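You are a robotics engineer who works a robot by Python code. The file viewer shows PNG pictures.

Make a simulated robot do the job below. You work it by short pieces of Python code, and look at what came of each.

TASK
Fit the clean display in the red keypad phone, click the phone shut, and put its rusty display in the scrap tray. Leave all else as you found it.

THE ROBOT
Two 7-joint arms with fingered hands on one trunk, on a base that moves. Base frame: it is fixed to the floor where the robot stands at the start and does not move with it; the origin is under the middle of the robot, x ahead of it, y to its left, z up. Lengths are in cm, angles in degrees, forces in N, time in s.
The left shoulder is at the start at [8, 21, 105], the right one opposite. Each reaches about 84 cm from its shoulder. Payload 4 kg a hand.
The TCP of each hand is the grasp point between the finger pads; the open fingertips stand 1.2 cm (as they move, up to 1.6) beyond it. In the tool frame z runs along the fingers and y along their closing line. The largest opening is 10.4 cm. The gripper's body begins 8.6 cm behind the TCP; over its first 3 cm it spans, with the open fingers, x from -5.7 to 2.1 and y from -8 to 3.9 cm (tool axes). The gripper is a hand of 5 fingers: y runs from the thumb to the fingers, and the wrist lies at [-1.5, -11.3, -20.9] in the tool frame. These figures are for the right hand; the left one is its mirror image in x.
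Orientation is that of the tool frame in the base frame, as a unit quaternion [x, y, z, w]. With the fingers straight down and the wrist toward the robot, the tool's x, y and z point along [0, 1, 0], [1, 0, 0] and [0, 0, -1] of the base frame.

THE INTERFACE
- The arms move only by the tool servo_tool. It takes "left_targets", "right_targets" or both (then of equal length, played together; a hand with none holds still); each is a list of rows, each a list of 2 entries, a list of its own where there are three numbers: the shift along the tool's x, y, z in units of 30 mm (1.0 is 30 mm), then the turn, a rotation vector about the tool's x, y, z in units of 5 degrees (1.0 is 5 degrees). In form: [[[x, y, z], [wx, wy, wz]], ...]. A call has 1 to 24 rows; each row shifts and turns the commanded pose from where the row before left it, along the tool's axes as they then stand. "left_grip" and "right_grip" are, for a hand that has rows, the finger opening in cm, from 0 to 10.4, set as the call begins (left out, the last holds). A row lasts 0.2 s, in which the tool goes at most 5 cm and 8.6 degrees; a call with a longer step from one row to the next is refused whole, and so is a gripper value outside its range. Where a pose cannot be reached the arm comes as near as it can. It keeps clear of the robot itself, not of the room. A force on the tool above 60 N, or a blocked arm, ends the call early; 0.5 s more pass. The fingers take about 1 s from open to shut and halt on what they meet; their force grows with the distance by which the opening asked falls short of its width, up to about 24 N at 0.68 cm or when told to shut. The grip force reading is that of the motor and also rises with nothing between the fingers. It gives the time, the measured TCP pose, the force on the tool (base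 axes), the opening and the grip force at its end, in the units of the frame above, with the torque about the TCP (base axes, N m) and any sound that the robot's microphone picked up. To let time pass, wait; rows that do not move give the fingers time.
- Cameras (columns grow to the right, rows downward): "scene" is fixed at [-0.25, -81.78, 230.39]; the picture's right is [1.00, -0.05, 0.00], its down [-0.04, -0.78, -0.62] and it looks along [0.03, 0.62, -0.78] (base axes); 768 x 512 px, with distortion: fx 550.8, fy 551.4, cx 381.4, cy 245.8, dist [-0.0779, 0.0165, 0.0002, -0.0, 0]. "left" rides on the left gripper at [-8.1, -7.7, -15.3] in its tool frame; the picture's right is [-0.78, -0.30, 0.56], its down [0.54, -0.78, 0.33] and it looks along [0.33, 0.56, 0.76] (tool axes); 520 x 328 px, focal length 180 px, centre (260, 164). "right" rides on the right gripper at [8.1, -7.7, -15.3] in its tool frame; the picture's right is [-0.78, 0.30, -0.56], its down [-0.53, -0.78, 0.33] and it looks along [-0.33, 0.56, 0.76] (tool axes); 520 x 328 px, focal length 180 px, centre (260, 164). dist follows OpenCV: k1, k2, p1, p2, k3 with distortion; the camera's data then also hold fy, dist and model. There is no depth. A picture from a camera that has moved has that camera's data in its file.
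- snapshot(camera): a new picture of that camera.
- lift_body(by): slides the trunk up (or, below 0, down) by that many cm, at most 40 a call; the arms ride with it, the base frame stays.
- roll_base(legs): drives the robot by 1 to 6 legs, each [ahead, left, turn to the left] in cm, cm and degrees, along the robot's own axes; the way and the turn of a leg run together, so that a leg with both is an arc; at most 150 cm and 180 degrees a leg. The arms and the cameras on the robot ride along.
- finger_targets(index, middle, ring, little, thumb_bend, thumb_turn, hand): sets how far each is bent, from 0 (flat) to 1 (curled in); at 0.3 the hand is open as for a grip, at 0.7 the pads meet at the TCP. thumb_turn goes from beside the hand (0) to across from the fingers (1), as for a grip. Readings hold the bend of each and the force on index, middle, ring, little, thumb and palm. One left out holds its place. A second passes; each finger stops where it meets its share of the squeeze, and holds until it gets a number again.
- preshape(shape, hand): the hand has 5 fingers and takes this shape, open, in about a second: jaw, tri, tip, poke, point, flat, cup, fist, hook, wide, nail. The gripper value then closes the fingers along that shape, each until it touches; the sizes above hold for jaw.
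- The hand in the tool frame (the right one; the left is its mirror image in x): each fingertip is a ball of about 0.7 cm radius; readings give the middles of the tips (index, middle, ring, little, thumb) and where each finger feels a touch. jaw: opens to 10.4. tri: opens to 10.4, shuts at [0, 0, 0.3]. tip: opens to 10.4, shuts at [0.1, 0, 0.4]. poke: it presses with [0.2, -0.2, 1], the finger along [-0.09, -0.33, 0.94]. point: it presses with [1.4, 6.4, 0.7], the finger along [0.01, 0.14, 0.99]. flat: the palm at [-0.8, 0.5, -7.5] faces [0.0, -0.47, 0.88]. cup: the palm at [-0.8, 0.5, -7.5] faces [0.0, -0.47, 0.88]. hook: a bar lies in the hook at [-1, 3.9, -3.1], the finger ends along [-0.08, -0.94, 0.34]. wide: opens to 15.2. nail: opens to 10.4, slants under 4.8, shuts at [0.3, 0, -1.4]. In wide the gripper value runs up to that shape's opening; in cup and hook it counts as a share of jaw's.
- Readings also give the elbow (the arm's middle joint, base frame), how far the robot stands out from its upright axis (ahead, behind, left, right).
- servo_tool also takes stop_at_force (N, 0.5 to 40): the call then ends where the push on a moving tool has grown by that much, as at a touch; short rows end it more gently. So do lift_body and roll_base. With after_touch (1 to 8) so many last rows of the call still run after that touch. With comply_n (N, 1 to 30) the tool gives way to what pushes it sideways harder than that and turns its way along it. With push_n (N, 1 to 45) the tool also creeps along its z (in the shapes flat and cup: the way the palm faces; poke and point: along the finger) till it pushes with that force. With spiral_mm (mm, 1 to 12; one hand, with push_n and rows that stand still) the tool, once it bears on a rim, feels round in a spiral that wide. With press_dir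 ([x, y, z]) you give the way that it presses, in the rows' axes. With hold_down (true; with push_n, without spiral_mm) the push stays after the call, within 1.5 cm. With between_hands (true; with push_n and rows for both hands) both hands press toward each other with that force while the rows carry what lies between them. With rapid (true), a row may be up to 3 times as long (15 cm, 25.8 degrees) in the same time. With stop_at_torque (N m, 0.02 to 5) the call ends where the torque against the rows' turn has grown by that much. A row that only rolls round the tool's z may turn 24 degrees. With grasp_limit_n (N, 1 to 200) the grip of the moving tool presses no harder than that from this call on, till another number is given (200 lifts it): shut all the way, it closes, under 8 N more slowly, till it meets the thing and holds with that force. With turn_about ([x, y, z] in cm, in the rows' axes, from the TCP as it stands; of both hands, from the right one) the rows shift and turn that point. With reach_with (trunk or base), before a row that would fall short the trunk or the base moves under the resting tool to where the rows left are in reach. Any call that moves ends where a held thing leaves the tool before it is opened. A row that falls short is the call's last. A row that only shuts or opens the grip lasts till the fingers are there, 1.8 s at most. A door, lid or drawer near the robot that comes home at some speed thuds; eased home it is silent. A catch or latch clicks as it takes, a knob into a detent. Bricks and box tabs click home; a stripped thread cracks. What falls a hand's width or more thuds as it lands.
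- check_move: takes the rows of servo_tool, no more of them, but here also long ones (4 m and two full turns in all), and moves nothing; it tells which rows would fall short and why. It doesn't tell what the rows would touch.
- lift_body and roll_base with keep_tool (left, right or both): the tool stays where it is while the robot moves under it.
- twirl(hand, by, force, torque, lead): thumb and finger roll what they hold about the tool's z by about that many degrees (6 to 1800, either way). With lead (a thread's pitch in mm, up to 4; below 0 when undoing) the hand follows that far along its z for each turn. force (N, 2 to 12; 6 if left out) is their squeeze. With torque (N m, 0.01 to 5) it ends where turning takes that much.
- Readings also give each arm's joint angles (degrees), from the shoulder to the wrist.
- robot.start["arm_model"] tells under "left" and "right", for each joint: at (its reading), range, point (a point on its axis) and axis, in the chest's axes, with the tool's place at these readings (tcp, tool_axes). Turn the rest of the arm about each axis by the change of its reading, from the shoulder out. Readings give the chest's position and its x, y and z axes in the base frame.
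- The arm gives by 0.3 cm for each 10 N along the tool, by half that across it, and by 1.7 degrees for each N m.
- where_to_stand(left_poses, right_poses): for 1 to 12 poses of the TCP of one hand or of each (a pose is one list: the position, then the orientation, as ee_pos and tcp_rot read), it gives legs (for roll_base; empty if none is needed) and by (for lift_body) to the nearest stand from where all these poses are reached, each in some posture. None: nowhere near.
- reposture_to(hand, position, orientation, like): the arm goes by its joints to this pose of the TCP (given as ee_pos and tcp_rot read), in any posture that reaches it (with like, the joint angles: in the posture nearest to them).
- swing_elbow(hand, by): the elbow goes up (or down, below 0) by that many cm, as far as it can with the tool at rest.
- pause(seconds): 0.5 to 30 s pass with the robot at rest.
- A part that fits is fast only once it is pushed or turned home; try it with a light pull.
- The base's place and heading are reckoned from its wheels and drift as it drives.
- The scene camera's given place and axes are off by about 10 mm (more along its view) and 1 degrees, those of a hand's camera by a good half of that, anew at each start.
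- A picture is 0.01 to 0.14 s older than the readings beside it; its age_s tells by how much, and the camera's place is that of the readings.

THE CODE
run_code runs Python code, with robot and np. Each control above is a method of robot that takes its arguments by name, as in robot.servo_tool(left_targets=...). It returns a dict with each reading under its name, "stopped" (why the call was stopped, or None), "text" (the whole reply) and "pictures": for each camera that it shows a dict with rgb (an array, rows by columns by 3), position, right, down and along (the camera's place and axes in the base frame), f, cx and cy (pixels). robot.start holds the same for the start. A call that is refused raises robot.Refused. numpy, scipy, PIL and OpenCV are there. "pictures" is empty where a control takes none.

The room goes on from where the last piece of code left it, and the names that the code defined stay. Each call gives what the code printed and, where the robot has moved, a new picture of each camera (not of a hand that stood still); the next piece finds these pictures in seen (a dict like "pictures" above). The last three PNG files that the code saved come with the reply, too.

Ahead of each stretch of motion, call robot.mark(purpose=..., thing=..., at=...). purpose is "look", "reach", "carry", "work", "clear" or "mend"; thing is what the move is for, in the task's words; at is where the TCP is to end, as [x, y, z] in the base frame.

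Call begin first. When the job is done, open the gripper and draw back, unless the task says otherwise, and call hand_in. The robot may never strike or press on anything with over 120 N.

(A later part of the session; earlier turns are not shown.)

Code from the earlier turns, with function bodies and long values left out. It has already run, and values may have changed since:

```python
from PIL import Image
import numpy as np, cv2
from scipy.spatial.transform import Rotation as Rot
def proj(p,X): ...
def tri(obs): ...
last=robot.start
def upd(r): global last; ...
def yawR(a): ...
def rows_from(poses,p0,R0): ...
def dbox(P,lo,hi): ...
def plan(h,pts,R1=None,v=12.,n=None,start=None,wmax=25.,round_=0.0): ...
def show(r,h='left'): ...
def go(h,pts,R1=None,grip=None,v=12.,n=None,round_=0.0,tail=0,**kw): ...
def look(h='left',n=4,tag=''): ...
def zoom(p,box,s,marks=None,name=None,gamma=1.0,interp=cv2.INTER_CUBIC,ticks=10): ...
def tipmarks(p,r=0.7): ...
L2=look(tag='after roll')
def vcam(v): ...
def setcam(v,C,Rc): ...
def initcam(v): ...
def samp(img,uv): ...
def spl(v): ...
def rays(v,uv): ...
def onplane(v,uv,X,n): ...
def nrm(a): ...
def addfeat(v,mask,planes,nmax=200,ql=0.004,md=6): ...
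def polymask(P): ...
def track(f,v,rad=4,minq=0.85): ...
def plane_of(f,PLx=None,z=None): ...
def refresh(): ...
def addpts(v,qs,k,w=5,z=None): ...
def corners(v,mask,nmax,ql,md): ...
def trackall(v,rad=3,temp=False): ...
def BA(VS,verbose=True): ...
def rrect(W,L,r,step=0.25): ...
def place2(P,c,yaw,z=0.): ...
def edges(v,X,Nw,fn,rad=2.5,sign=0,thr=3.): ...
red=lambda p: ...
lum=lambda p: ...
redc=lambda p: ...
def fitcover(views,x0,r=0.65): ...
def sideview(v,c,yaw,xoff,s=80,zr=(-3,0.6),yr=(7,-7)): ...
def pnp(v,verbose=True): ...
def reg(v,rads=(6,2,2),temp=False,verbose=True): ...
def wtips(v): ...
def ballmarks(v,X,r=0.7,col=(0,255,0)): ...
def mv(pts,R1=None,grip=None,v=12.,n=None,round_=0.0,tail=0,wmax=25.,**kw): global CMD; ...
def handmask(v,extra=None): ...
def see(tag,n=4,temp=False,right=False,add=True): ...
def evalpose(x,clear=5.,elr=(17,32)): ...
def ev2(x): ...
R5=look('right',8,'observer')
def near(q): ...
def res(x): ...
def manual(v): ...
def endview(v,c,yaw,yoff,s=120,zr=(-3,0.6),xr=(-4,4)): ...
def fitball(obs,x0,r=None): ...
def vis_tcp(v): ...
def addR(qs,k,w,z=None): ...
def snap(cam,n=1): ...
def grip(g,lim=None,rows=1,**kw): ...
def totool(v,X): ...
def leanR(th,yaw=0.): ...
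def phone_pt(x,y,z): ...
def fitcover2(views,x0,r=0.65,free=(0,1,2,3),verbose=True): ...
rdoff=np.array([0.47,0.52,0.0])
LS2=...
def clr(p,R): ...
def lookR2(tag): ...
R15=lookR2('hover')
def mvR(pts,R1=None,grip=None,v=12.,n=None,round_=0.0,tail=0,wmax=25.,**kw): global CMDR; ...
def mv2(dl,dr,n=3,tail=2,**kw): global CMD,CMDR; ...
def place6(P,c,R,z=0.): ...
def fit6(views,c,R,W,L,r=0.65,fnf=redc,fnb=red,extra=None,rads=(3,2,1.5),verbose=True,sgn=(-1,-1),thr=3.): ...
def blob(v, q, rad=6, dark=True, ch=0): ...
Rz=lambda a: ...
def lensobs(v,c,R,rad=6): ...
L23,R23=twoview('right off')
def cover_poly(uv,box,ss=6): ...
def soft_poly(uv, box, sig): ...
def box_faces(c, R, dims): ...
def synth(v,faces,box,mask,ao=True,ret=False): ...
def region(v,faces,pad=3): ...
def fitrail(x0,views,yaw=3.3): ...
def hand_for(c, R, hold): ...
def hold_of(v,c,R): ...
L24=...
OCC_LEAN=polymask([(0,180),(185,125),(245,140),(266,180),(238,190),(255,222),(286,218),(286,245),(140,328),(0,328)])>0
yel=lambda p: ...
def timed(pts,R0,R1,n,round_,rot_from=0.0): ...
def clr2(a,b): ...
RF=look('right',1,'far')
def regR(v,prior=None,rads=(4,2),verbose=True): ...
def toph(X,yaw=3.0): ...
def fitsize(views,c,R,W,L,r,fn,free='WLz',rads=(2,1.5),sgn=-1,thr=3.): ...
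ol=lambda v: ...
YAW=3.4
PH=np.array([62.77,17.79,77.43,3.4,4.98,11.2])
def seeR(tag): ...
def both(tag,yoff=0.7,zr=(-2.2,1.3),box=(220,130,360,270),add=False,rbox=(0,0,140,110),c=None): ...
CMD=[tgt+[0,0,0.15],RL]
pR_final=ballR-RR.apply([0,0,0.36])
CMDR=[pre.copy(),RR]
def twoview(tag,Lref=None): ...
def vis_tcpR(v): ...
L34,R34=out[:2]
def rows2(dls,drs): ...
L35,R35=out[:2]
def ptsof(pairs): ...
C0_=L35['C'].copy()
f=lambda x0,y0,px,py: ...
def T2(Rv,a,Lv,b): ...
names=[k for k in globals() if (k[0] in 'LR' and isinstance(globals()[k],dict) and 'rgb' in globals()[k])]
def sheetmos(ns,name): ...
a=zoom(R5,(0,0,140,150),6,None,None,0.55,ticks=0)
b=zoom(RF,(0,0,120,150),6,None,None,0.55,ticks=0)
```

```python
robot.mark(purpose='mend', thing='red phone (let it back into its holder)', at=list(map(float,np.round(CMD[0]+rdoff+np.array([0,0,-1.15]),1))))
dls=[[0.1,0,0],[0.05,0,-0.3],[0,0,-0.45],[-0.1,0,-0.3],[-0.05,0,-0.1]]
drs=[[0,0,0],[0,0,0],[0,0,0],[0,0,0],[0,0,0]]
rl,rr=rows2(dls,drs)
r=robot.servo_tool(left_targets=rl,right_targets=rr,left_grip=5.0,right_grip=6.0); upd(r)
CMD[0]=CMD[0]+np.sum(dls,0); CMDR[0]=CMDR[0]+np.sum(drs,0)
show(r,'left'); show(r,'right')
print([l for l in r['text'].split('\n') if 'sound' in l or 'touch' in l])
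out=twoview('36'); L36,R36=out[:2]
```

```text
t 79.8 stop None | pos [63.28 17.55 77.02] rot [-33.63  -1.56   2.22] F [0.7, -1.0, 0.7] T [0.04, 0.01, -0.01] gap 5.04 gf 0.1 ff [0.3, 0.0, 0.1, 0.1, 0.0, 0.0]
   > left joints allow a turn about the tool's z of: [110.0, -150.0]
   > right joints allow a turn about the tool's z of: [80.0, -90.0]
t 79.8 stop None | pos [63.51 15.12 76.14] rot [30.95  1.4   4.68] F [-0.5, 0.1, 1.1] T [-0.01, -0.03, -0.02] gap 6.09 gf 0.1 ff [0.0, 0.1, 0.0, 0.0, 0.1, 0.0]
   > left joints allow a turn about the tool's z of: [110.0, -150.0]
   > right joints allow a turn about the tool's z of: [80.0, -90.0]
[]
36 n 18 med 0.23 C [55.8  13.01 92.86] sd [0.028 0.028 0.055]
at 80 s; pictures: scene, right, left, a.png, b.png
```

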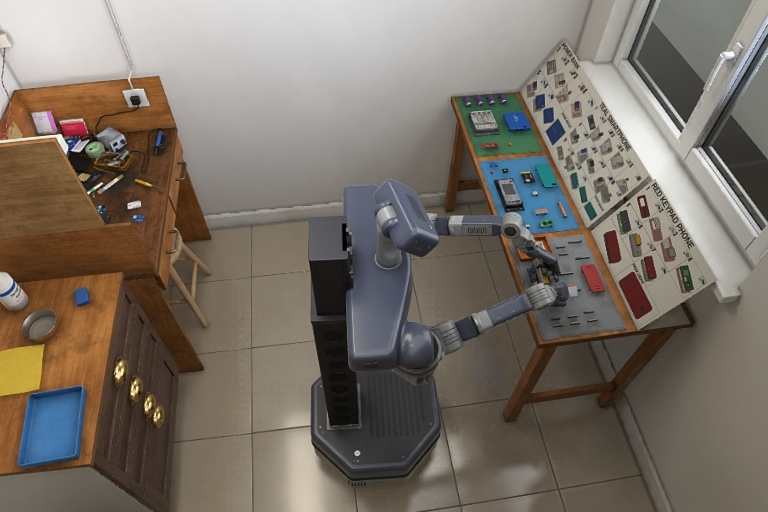

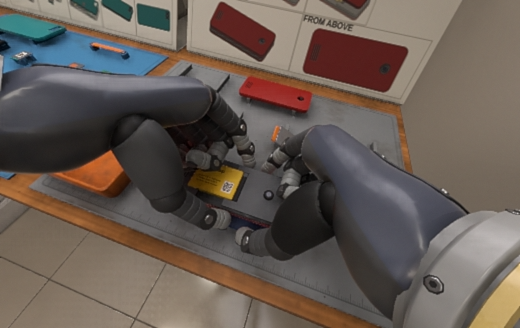

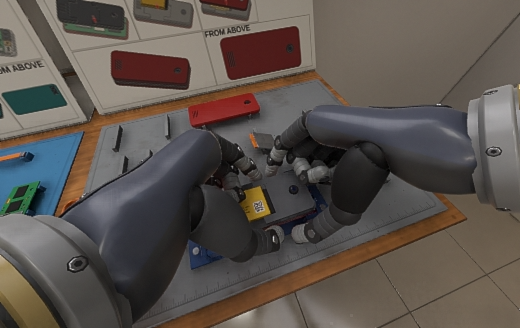

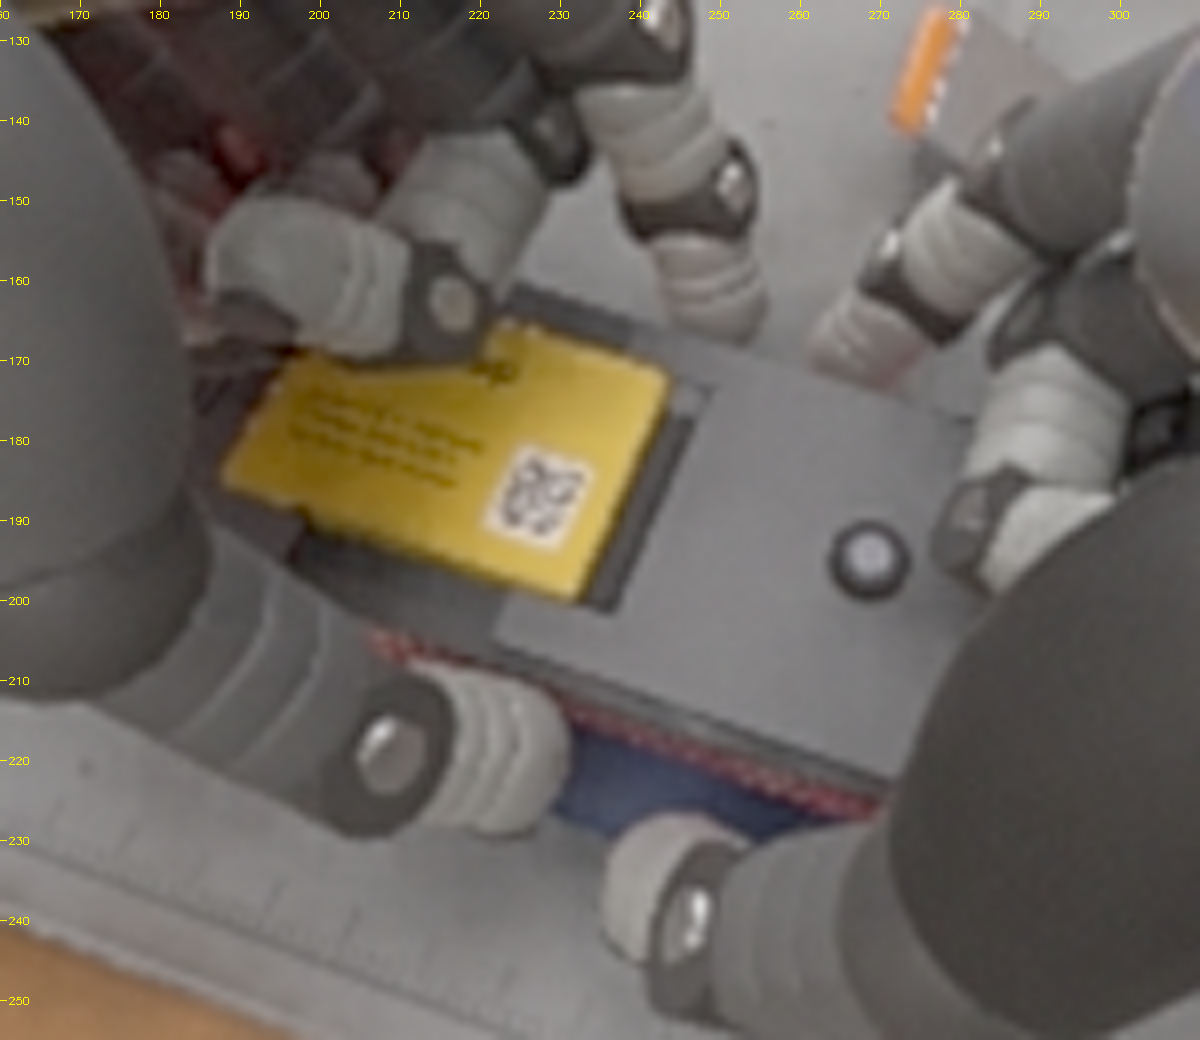

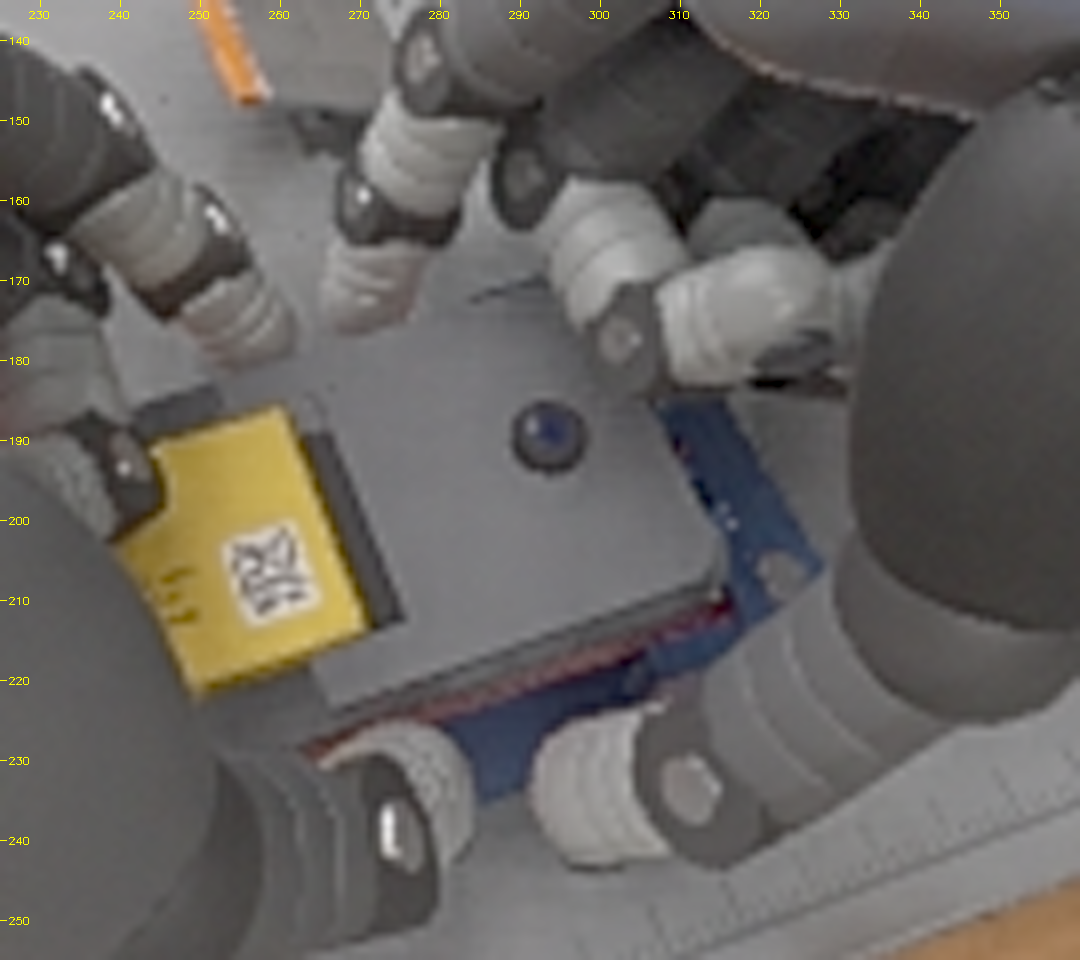

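```python
C0_=L36['C'].copy(); L36['occ']=OCC_LEAN; reg(L36,(3,2,2)); print(L36['C']-C0_)
pl_,Rl_=vis_tcp(L36); pr_,Rr_=vis_tcpR(R36)
print('left vis-cmd',(pl_-CMD[0]).round(2),(Rl_*CMD[1].inv()).as_rotvec(degrees=True).round(2),'read-cmd',(np.array(last['left_ee_pos'])-CMD[0]).round(2),(Rot.from_quat(last['left_tcp_rot'])*CMD[1].inv()).as_rotvec(degrees=True).round(2))
print('right vis-cmd',(pr_-CMDR[0]).round(2),(Rr_*CMDR[1].inv()).as_rotvec(degrees=True).round(2),'read-cmd',(np.array(last['right_ee_pos'])-CMDR[0]).round(2),(Rot.from_quat(last['right_tcp_rot'])*CMDR[1].inv()).as_rotvec(degrees=True).round(2))
print(LS2 if len(LS2)<40 else len(LS2))
print('lens36',T2(R36,(868,560),L36,(549,437)),'notch corner',T2(R36,(496,638),L36,(330,702)))
print(last['left_fingertips'],last['right_fingertips'])
```

```text
36 n 38 med 0.44 C [55.37 18.69 93.81] sd [0.009 0.011 0.017]
[ 0.03247348 -0.06483505  0.04574378]
left vis-cmd [ 0.05 -0.03  0.03] [-0.15  0.58 -0.01] read-cmd [0.45 0.49 0.07] [-0.12  0.15  0.14]
right vis-cmd [ 0.06 -0.04  0.06] [0.1  0.1  0.04] read-cmd [0.61 0.38 0.  ] [-0.04  0.09 -0.18]
[[  0.    3.    0.3   0.8]
 [  0.   -3.    0.3   0.9]
 [  0.    3.8  -1.5   0.9]
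 [  0.   -3.8  -1.8   1. ]
 [  0.    4.   -4.    1. ]
 [  0.   -4.5  -5.    1.8]
 [  0.    0.5  -9.    2.4]
 [  0.   -4.5  -8.5   2.5]
 [  1.5  -4.  -13.    4. ]
 [  1.5  -7.  -16.    4.4]
 [  1.5 -11.3 -20.9   5. ]
 [ -8.1  -8.  -15.8   2.2]
 [ -5.   -9.  -17.5   1.5]]
lens36 (array([63.  , 13.76, 77.33]), [0.0, 0.0]) notch corner (array([60.57, 17.36, 77.02]), [0.02, 0.02])
[[-0.09, 3.21, 0.42], [0.87, -0.4, -4.67], [2.46, -0.67, -5.55], [3.59, -0.73, -6.26], [-0.05, -3.36, 0.33]] [[-0.02, 3.71, 0.44], [-0.85, -0.45, -4.72], [-2.49, -0.69, -5.49], [-3.69, -0.75, -6.1], [0.0, -3.83, 0.25]]
at 80 s; pictures: none, as the robot has not moved
```

```python
TL=np.array([[0.19,2.85,0.42],[0.04,-2.91,0.26]]); TR=np.array([[-0.12,2.91,0.45],[-0.04,-2.89,0.29]])
def level(R,T,bias=0.0):
    # rotate so that thumb->index line is level and square to the phone
    d=R.apply(T[0]-T[1]); d/=np.linalg.norm(d); w=Rz(YAW).apply([1,0,0]) if False else np.array([np.cos(np.radians(YAW)),np.sin(np.radians(YAW)),np.tan(np.radians(bias))]); w/=np.linalg.norm(w)
    ax=np.cross(d,w); return Rot.from_rotvec(ax/np.linalg.norm(ax)*np.arcsin(np.linalg.norm(ax)))*R
RL2=level(CMD[1],TL,0.35); RR2=level(CMDR[1],TR,0.1)
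print((RL2*CMD[1].inv()).as_rotvec(degrees=True).round(2),(RR2*CMDR[1].inv()).as_rotvec(degrees=True).round(2))
bL=phone_pt(0,3.45,-0.86); bR=phone_pt(0,1.5,-1.22)
pL2=bL-RL2.apply(TL.mean(0))-np.array([0.04,-0.03,0.05]); pR2=bR-RR2.apply(TR.mean(0))-np.array([0.06,-0.04,0.04])
print(pL2,pR2,CMD[0],CMDR[0])
print('clr',clr2((pL2,RL2),(pR2,RR2)),'before',clr2(CMD,(pR_final,CMDR[1])))
rl=plan('left',[pL2],RL2,n=5,start=tuple(CMD)); rr=plan('right',[pR2],RR2,n=5,start=tuple(CMDR))
print(robot.check_move(left_targets=rl+[[list(RL2.inv().apply([0,0,1.8])/3),[0,0,0]]],right_targets=rr+[[list(RR2.inv().apply([0,0,-0.7])/3),[0,0,0]]])['text'])
A=pL2+RL2.apply(LS2[:,:3]); print(np.c_[A,A[:,2]-LS2[:,3]].round(1))
for t in last['left_fingertips']: print((pL2+RL2.apply(t)).round(2))
for t in last['right_fingertips']: print('R',(pR2+RR2.apply(t)).round(2))
print('knuckle R',toph(pR2+RR2.apply([-1.09,2.06,-2.38])))
```

```text
[ 0.09 -1.5   0.64] [ 0.11 -1.86 -1.74]
[62.53534248 21.35651479 76.86792756] [62.60637822 19.20446465 76.5278852 ] [62.83238014 17.0605128  76.94544928] [62.89615987 14.73529185 76.13858023]
clr 0.1 before 0.4
every row is in reach
left fingertips at the last pose, as now bent (base frame): [[66.3, 21.9, 78.4], [62.3, 25.2, 82.0], [61.9, 27.0, 81.9], [61.8, 28.3, 81.8], [59.8, 21.6, 78.2]]
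right fingertips at the last pose, as now bent (base frame): [[66.9, 20.0, 75.6], [62.9, 16.4, 79.4], [62.7, 14.6, 79.2], [62.7, 13.2, 79.2], [59.5, 19.5, 75.4]]
[[65.5 21.4 76.7 75.9]
 [59.6 21.  76.5 75.6]
 [66.2 22.4 78.3 77.4]
 [58.6 22.1 78.2 77.2]
 [66.3 23.8 80.4 79.4]
 [57.7 23.9 80.8 79. ]
 [62.4 26.3 84.4 82. ]
 [57.5 25.8 83.8 81.3]
 [57.7 29.5 86.7 82.7]
 [54.5 31.  89.1 84.7]
 [49.9 33.5 93.  88. ]
 [53.7 22.9 94.1 91.9]
 [52.5 26.3 93.8 92.3]]
[65.77 21.22 76.71]
[61.81 24.63 80.26]
[61.45 26.42 80.1 ]
[61.32 27.75 80.07]
[59.21 20.96 76.47]
R [66.31 19.63 76.26]
R [62.22 16.02 80.12]
R [62.09 14.21 79.93]
R [62.11 12.86 79.83]
R [58.78 19.12 76.19]
knuckle R [ 1.93 -0.73  0.64]
at 80 s; pictures: scene
```

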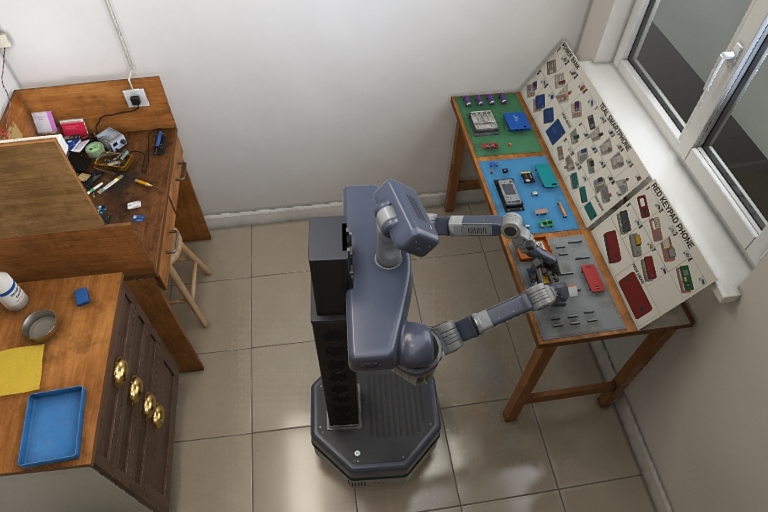

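```python
robot.mark(purpose='mend', thing='inner frame and shell of the red phone (grip anew near the end)', at=list(map(float,np.round(pL2+rdoff,1))))
rl=plan('left',[pL2],RL2,n=6,start=tuple(CMD)); rr=plan('right',[CMDR[0]+np.array([-0.05,0.9,0.39]),pR2],RR2,n=6,start=tuple(CMDR))
r=upd(robot.servo_tool(left_targets=rl,right_targets=rr,left_grip=5.7,right_grip=5.7))
CMD[0],CMD[1]=pL2.copy(),RL2; CMDR[0],CMDR[1]=pR2.copy(),RR2
show(r,'left'); show(r,'right')
def twoview(tag,boxR=(160,125,310,255),boxL=(225,135,360,255),s=8):
    L=look('left',1,tag); t=L36['R'].inv().apply(L36['C']-L36['tcp']+rdoff); L['occ']=OCC_LEAN; setcam(L,L['tcp']-rdoff+L['R'].apply(t),L['R']*L36['R'].inv()*L36['Rc']); reg(L,(4,2,2)); L['cmd']=list(CMD)
    R=lookR2(tag); R['occ']=R23['occ']; t=R15['R'].inv().apply(R15['C']-R15['tcp']+rdoff); setcam(R,R['tcp']-rdoff+R['R'].apply(t),R['R']*R15['R'].inv()*R15['Rc']); reg(R,(4,2,2))
    pl_,Rl_=vis_tcp(L); pr_,Rr_=vis_tcpR(R)
    print('left vis-cmd',(pl_-CMD[0]).round(2),(Rl_*CMD[1].inv()).as_rotvec(degrees=True).round(2),'read-cmd',(np.array(last['left_ee_pos'])-CMD[0]).round(2),(Rot.from_quat(last['left_tcp_rot'])*CMD[1].inv()).as_rotvec(degrees=True).round(2))
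    print('right vis-cmd',(pr_-CMDR[0]).round(2),(Rr_*CMDR[1].inv()).as_rotvec(degrees=True).round(2),'read-cmd',(np.array(last['right_ee_pos'])-CMDR[0]).round(2),(Rot.from_quat(last['right_tcp_rot'])*CMDR[1].inv()).as_rotvec(degrees=True).round(2))
    zoom(R,boxR,s,None,'a.png',0.6); zoom(L,boxL,s,None,'b.png',0.6)
    return L,R
L37,R37=twoview('37')
```

```text
t 81.4 stop None | pos [63.03 22.03 76.83] rot [-33.47  -3.04   2.38] F [-0.7, -0.3, -0.4] T [0.0, -0.01, 0.02] gap 5.58 gf 0.0 ff [0.0, 0.1, 0.1, 0.0, 0.0, 0.0]
   > left joints allow a turn about the tool's z of: [110.0, -150.0]
   > right joints allow a turn about the tool's z of: [70.0, -90.0]
t 81.4 stop None | pos [63.27 19.51 76.44] rot [30.86 -0.82  3.61] F [0.2, -0.1, -0.3] T [-0.01, 0.01, 0.0] gap 5.59 gf 0.1 ff [0.0, 0.0, 0.1, 0.1, 0.1, 0.1]
   > left joints allow a turn about the tool's z of: [110.0, -150.0]
   > right joints allow a turn about the tool's z of: [70.0, -90.0]
37 n 35 med 0.41 C [54.65 22.92 93.55] sd [0.011 0.014 0.017]
37 n 16 med 0.27 C [55.   17.94 93.03] sd [0.027 0.027 0.076]
left vis-cmd [ 0.04 -0.02  0.03] [-0.22  0.7  -0.13] read-cmd [ 0.49  0.67 -0.04] [-0.03  0.3   0.08]
right vis-cmd [0.12 0.14 0.06] [-0.13  0.2  -0.16] read-cmd [ 0.66  0.31 -0.09] [-0.17  0.12 -0.05]
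at 81 s; pictures: scene, right, left, a.png, b.png
```

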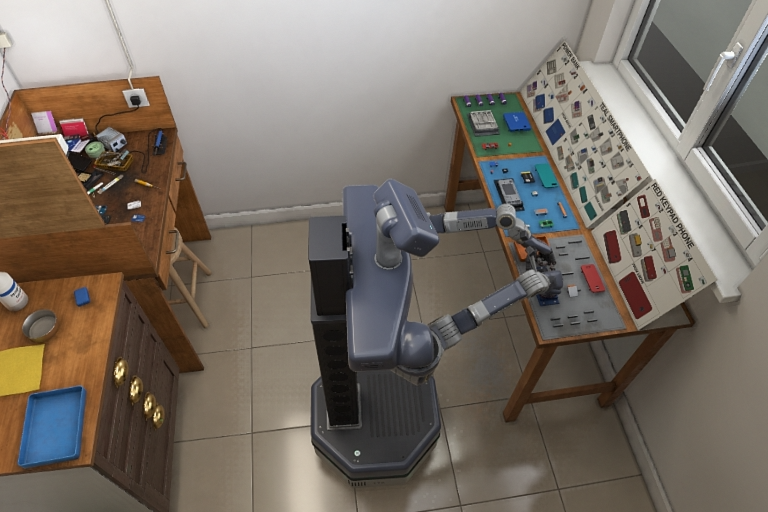

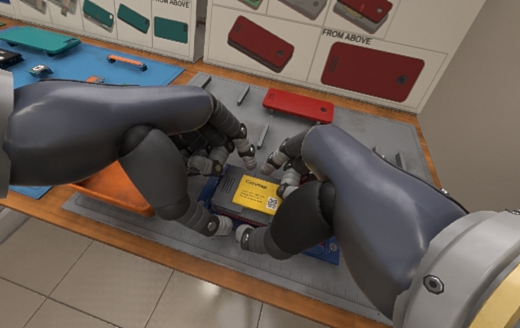

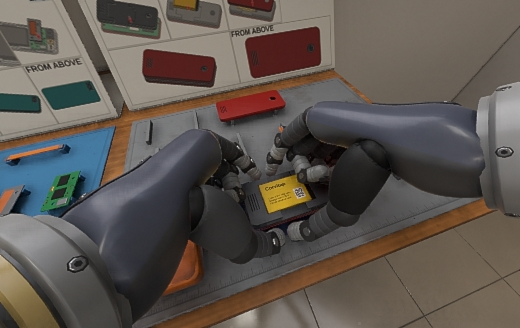

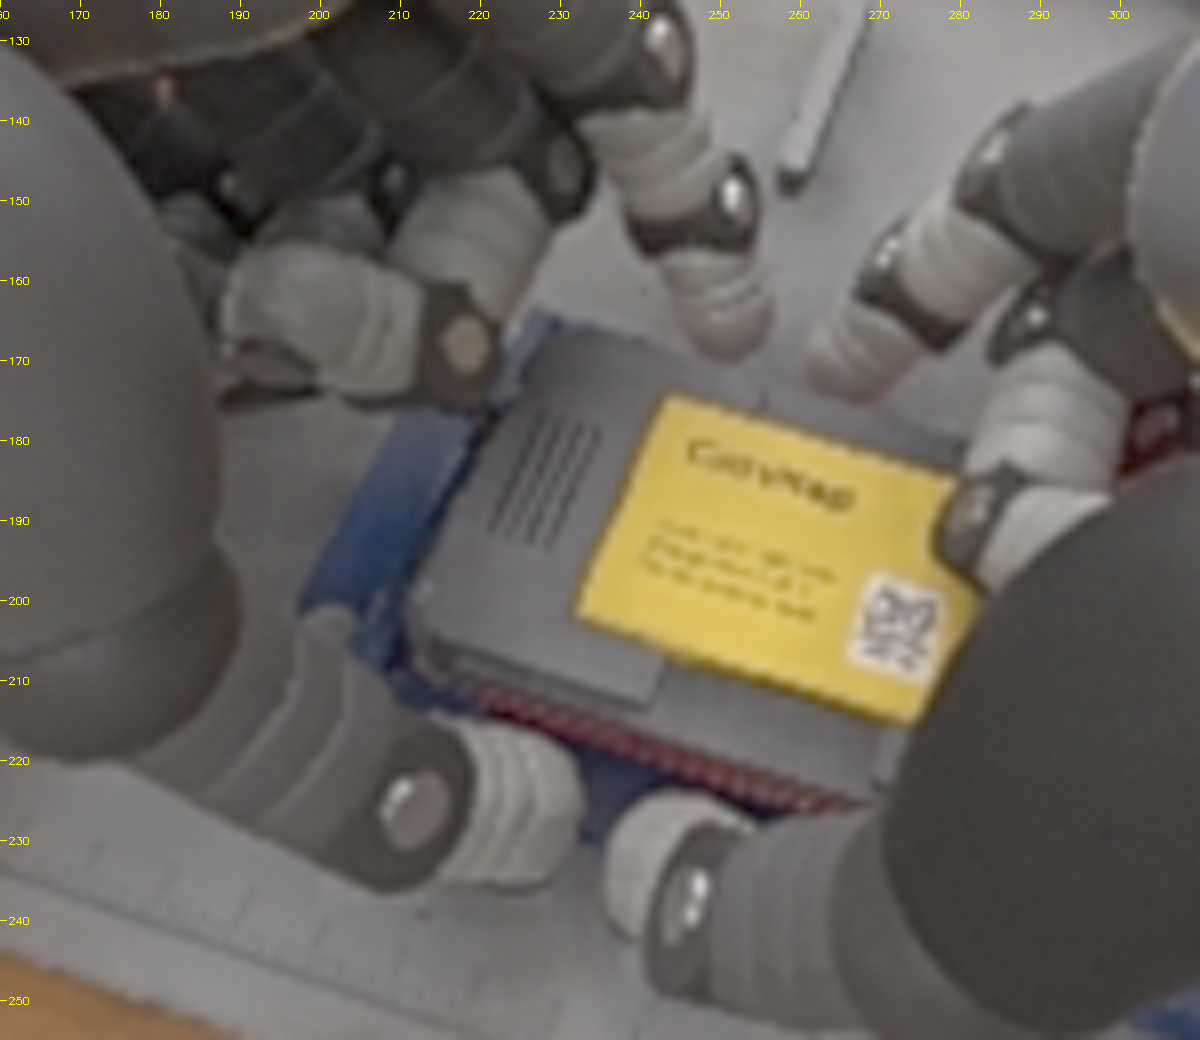

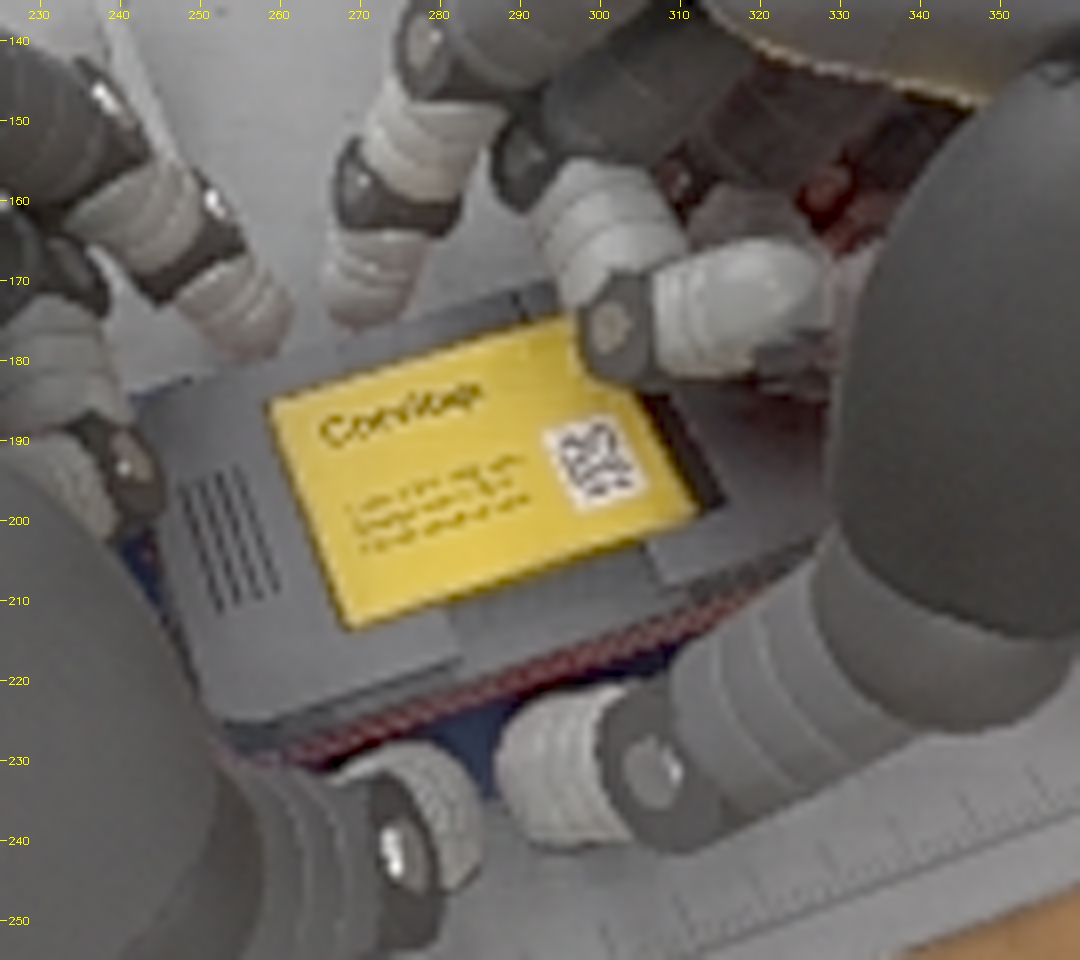

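```python
def sideimg(v,x,yr=(5.8,-1),zr=(0.2,-2.4),s=130,g=0.55):
    ys=np.arange(yr[0],yr[1],-1/s); zs=np.arange(zr[0],zr[1],-1/s); Y,Z=np.meshgrid(ys,zs)
    a=np.radians(YAW); X=np.stack([PH[0]+x*np.cos(a)-Y*np.sin(a),PH[1]+x*np.sin(a)+Y*np.cos(a),PH[2]+Z],-1).reshape(-1,3)
    uv=proj(v,X).reshape(Y.shape+(2,)).astype(np.float32)-0.5
    im=cv2.remap(v['rgb'],uv[...,0],uv[...,1],cv2.INTER_CUBIC); im=(255*(im/255.)**g).astype(np.uint8).copy()
    for z in [-0.6,-1.0,-1.7]:
        j=int((zr[0]-z)*s)
        for i in range(0,im.shape[1],60): cv2.line(im,(i,j),(i+12,j),(0,255,0),1)
        cv2.putText(im,str(z),(2,j-2),0,0.4,(255,255,0),1)
    return im
Image.fromarray(np.vstack([sideimg(L37,-2.49),sideimg(R37,-2.49),sideimg(L35,-2.49,yr=(1,-5.8))[:, :884]*0+0 if False else sideimg(R36,-2.49,yr=(1,-5.8))])).save('a.png')
for h,v,f_ in [('left',L37,vis_tcp),('right',R37,vis_tcpR)]:
    p_,R__=f_(v); T=TL if h=='left' else TR
    print(h,'squeezed balls',[toph(p_+R__.apply(t),YAW).round(2) for t in T])
    print(h,'open balls',[toph(p_+R__.apply(last[h+'_fingertips'][i]),YAW).round(2) for i in (0,4)])
M=[]
balls=[f_(v)[0]+f_(v)[1].apply(last[h+'_fingertips'][i]) for h,v,f_ in [('left',L37,vis_tcp),('right',R37,vis_tcpR)] for i in (0,4)]
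zoom(R37,(200,150,290,250),10,ballmarks(R37,balls),'b.png',0.6); zoom(L37,(240,150,330,255),10,ballmarks(L37,balls),'c.png',0.6);
```

```text
left squeezed balls [array([ 2.88,  3.45, -0.9 ]), array([-2.89,  3.47, -0.86])]
left open balls [array([ 3.52,  3.25, -0.76]), array([-3.54,  3.43, -0.96])]
right squeezed balls [array([ 2.97,  1.67, -1.2 ]), array([-2.84,  1.68, -1.19])]
right open balls [array([ 3.64,  1.74, -1.09]), array([-3.45,  1.71, -1.21])]
at 81 s; pictures: a.png, b.png, c.png
```

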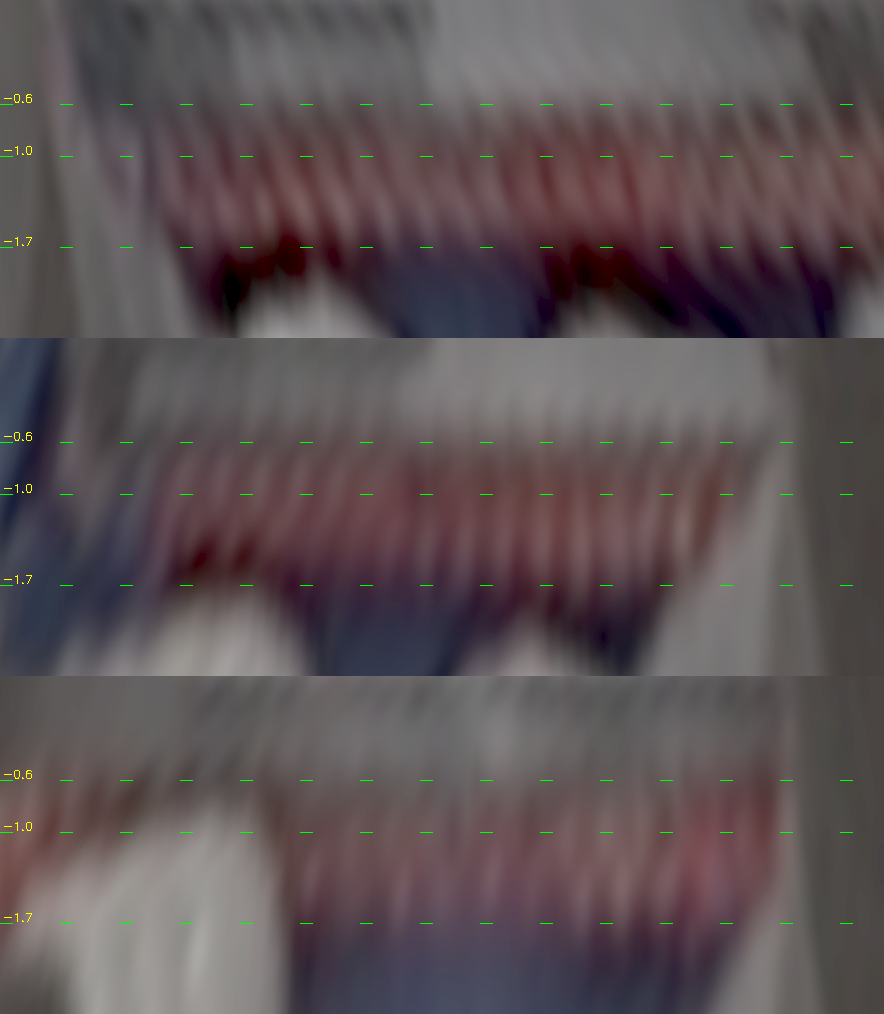

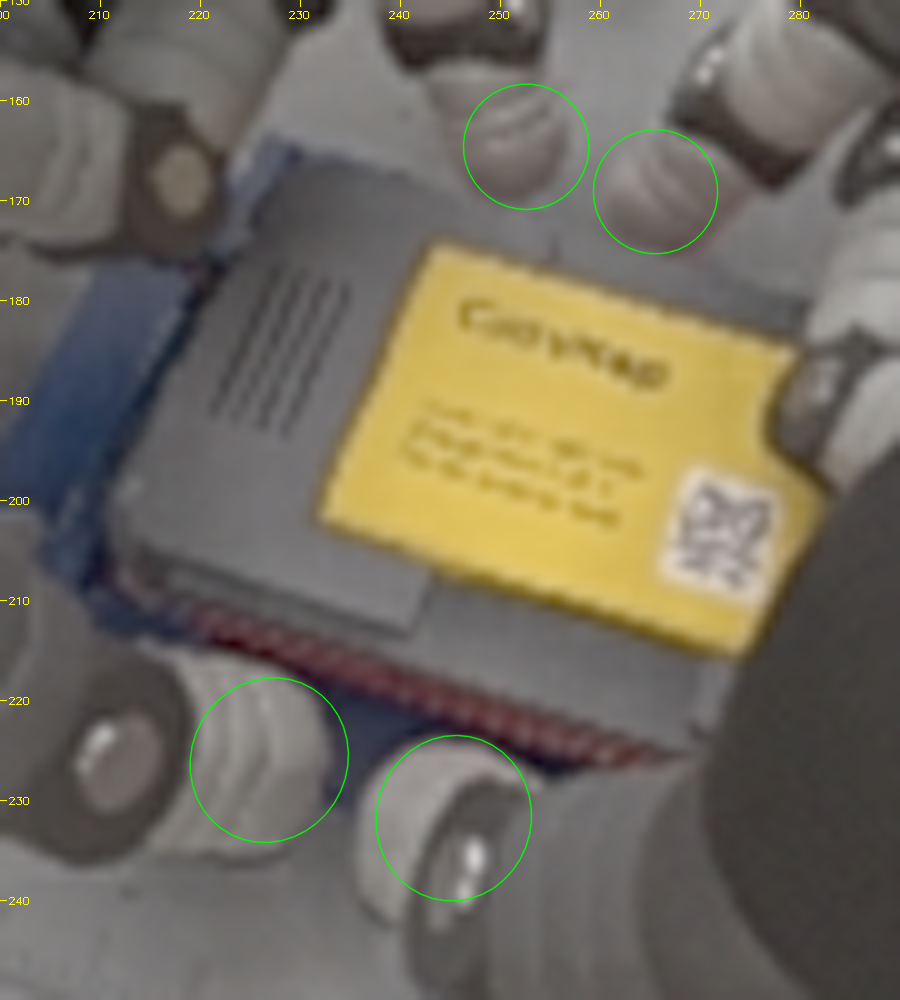

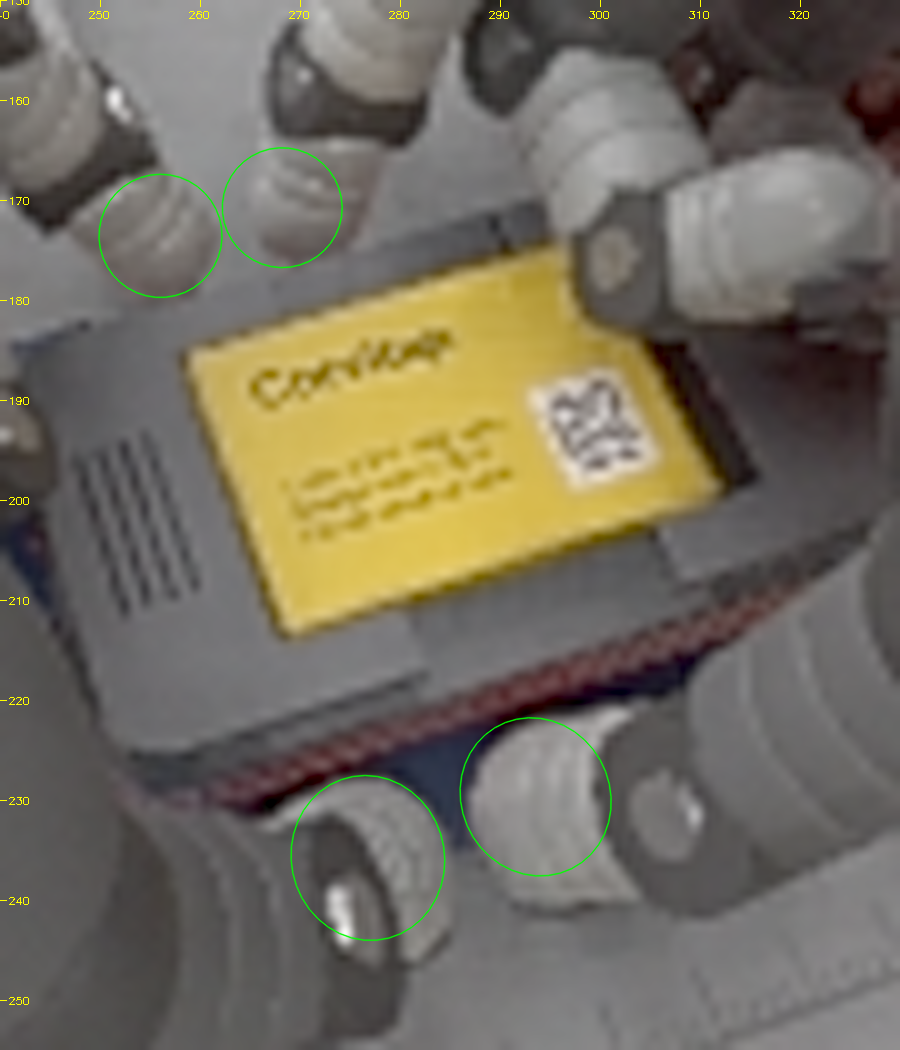

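```python
robot.mark(purpose='work', thing='inner frame of the red phone (unclip it)', at=list(map(float,np.round(CMD[0]+rdoff+np.array([0,0,0.4]),1))))
Z=[[[0,0,0],[0,0,0]]]
r=upd(robot.servo_tool(left_targets=Z,right_targets=Z,left_grip=0,right_grip=0,grasp_limit_n=200))
r0=r
ok=3.85<r['left_finger_gap']<4.3 and 3.85<r['right_finger_gap']<4.3 and np.linalg.norm(r['left_wrist_force'])<7 and np.linalg.norm(r['right_wrist_force'])<7
if ok:
    dls=[[0,0,1.75],[0,0,0],[0,0,-1.35]]
    drs=[[0,0,-0.65],[0,0,0],[0,0,0.65]]
    rl,rr=rows2(dls,drs)
    r=upd(robot.servo_tool(left_targets=rl,right_targets=rr))
    CMD[0]=CMD[0]+np.sum(dls,0); CMDR[0]=CMDR[0]+np.sum(drs,0)
show(r0,'left'); show(r0,'right'); print(r0['left_fingertips'][::4],r0['right_fingertips'][::4],r0.get('left_touch'),r0.get('right_touch'))
print(ok); print(r['text'])
L38,R38=twoview('38')
```

```text
t 82.7 stop None | pos [63.05 22.03 76.83] rot [-33.47  -3.04   2.38] F [1.5, 0.0, 0.2] T [0.02, -0.01, -0.01] gap 4.12 gf 23.9 ff [22.3, 0.1, 0.1, 0.0, 21.9, 0.0]
   > left joints allow a turn about the tool's z of: [110.0, -150.0]
   > right joints allow a turn about the tool's z of: [70.0, -90.0]
t 82.7 stop None | pos [63.27 19.56 76.43] rot [30.91 -0.9   3.85] F [0.7, 1.4, 0.3] T [0.02, -0.01, 0.1] gap 3.95 gf 24.3 ff [25.5, 0.0, 0.0, 0.0, 24.3, 0.0]
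   > left joints allow a turn about the tool's z of: [110.0, -150.0]
   > right joints allow a turn about the tool's z of: [70.0, -90.0]
[[-0.02, 2.86, 0.46], [0.01, -2.88, 0.36]] [[-0.1, 2.87, 0.38], [0.01, -2.97, 0.32]] [[-0.04, 2.56, 0.36], None, None, None, [-0.08, -2.42, 0.21]] [[-0.09, 2.45, 0.36], None, None, None, [0.0, -2.54, 0.36]]
True
time: 83.8
left_ee_pos: [63.19, 22.02, 77.25]
left_tcp_rot: [0.663, 0.691, -0.182, 0.223]
left_wrist_force: [0.0, 0.5, 0.3]
left_wrist_torque: [-0.02, -0.01, 0.02]
left_finger_gap: 4.12
left_grip_force: 23.9
left_shape: tip
left_bend: [0.53, 1.0, 1.0, 1.0, 0.55, 1.0]
left_finger forces: [22.1, 0.0, 0.0, 0.1, 22.0, 0.0]
left_fingertips: [[-0.27, 2.89, 0.42], [0.9, -0.3, -5.82], [2.52, -0.49, -6.47], [3.71, -0.5, -7.04], [0.01, -2.88, 0.36]]
left_touch: [[-0.15, 2.54, 0.42], -, -, -, [0.01, -2.34, 0.33]]
left_joint angles: [58.9, 47.0, -63.7, 86.7, 62.4, -59.7, 21.4]
left_elbow: [22.49, 40.13, 83.8]
right_ee_pos: [63.29, 19.51, 76.39]
right_tcp_rot: [0.66, 0.703, 0.193, -0.182]
right_wrist_force: [0.6, -0.8, -0.3]
right_wrist_torque: [-0.01, 0.03, -0.01]
right_finger_gap: 3.97
right_grip_force: 24.0
right_shape: tip
right_bend: [0.53, 1.0, 1.0, 1.0, 0.55, 1.0]
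right_finger forces: [24.1, 0.0, 0.4, 0.1, 24.0, 0.0]
right_fingertips: [[0.1, 2.88, 0.4], [-0.94, -0.23, -5.88], [-2.46, -0.5, -6.45], [-3.66, -0.47, -7.03], [0.01, -2.97, 0.32]]
right_touch: [[0.14, 2.53, 0.5], -, [-3.31, 1.69, -3.0], -, [0.02, -2.47, 0.27]]
right_joint angles: [-53.6, 49.4, 34.8, 62.8, -13.9, -58.2, 26.6]
right_elbow: [24.99, -2.73, 83.94]
left joints allow a turn about the tool's z of: [110.0, -150.0]
right joints allow a turn about the tool's z of: [70.0, -90.0]
trunk travel left (down, up): [-42.3, 41.7]
robot x, y, heading: [4.84, 0.09, 0.3]
stands out: [63.3, 27.0, 47.2, 30.0]
chest position: [5.26, 0.32, 104.82]
chest axes: [[1.0, -0.0001, -0.0028], [0.0001, 1.0, -0.0017], [0.0028, 0.0017, 1.0]]
heard: pop
38 n 40 med 0.33 C [54.68 22.94 93.94] sd [0.011 0.014 0.017]
38 n 17 med 0.27 C [54.98 17.77 92.96] sd [0.027 0.034 0.072]
left vis-cmd [0.16 0.04 0.06] [-0.11  0.38 -0.04] read-cmd [ 0.65  0.66 -0.02] [ 0.15 -0.02  0.1 ]
right vis-cmd [ 0.11 -0.02  0.  ] [-0.24  0.12  0.15] read-cmd [ 0.68  0.31 -0.14] [-0.27  0.06 -0.15]
at 84 s; pictures: scene, right, left, a.png, b.png
```

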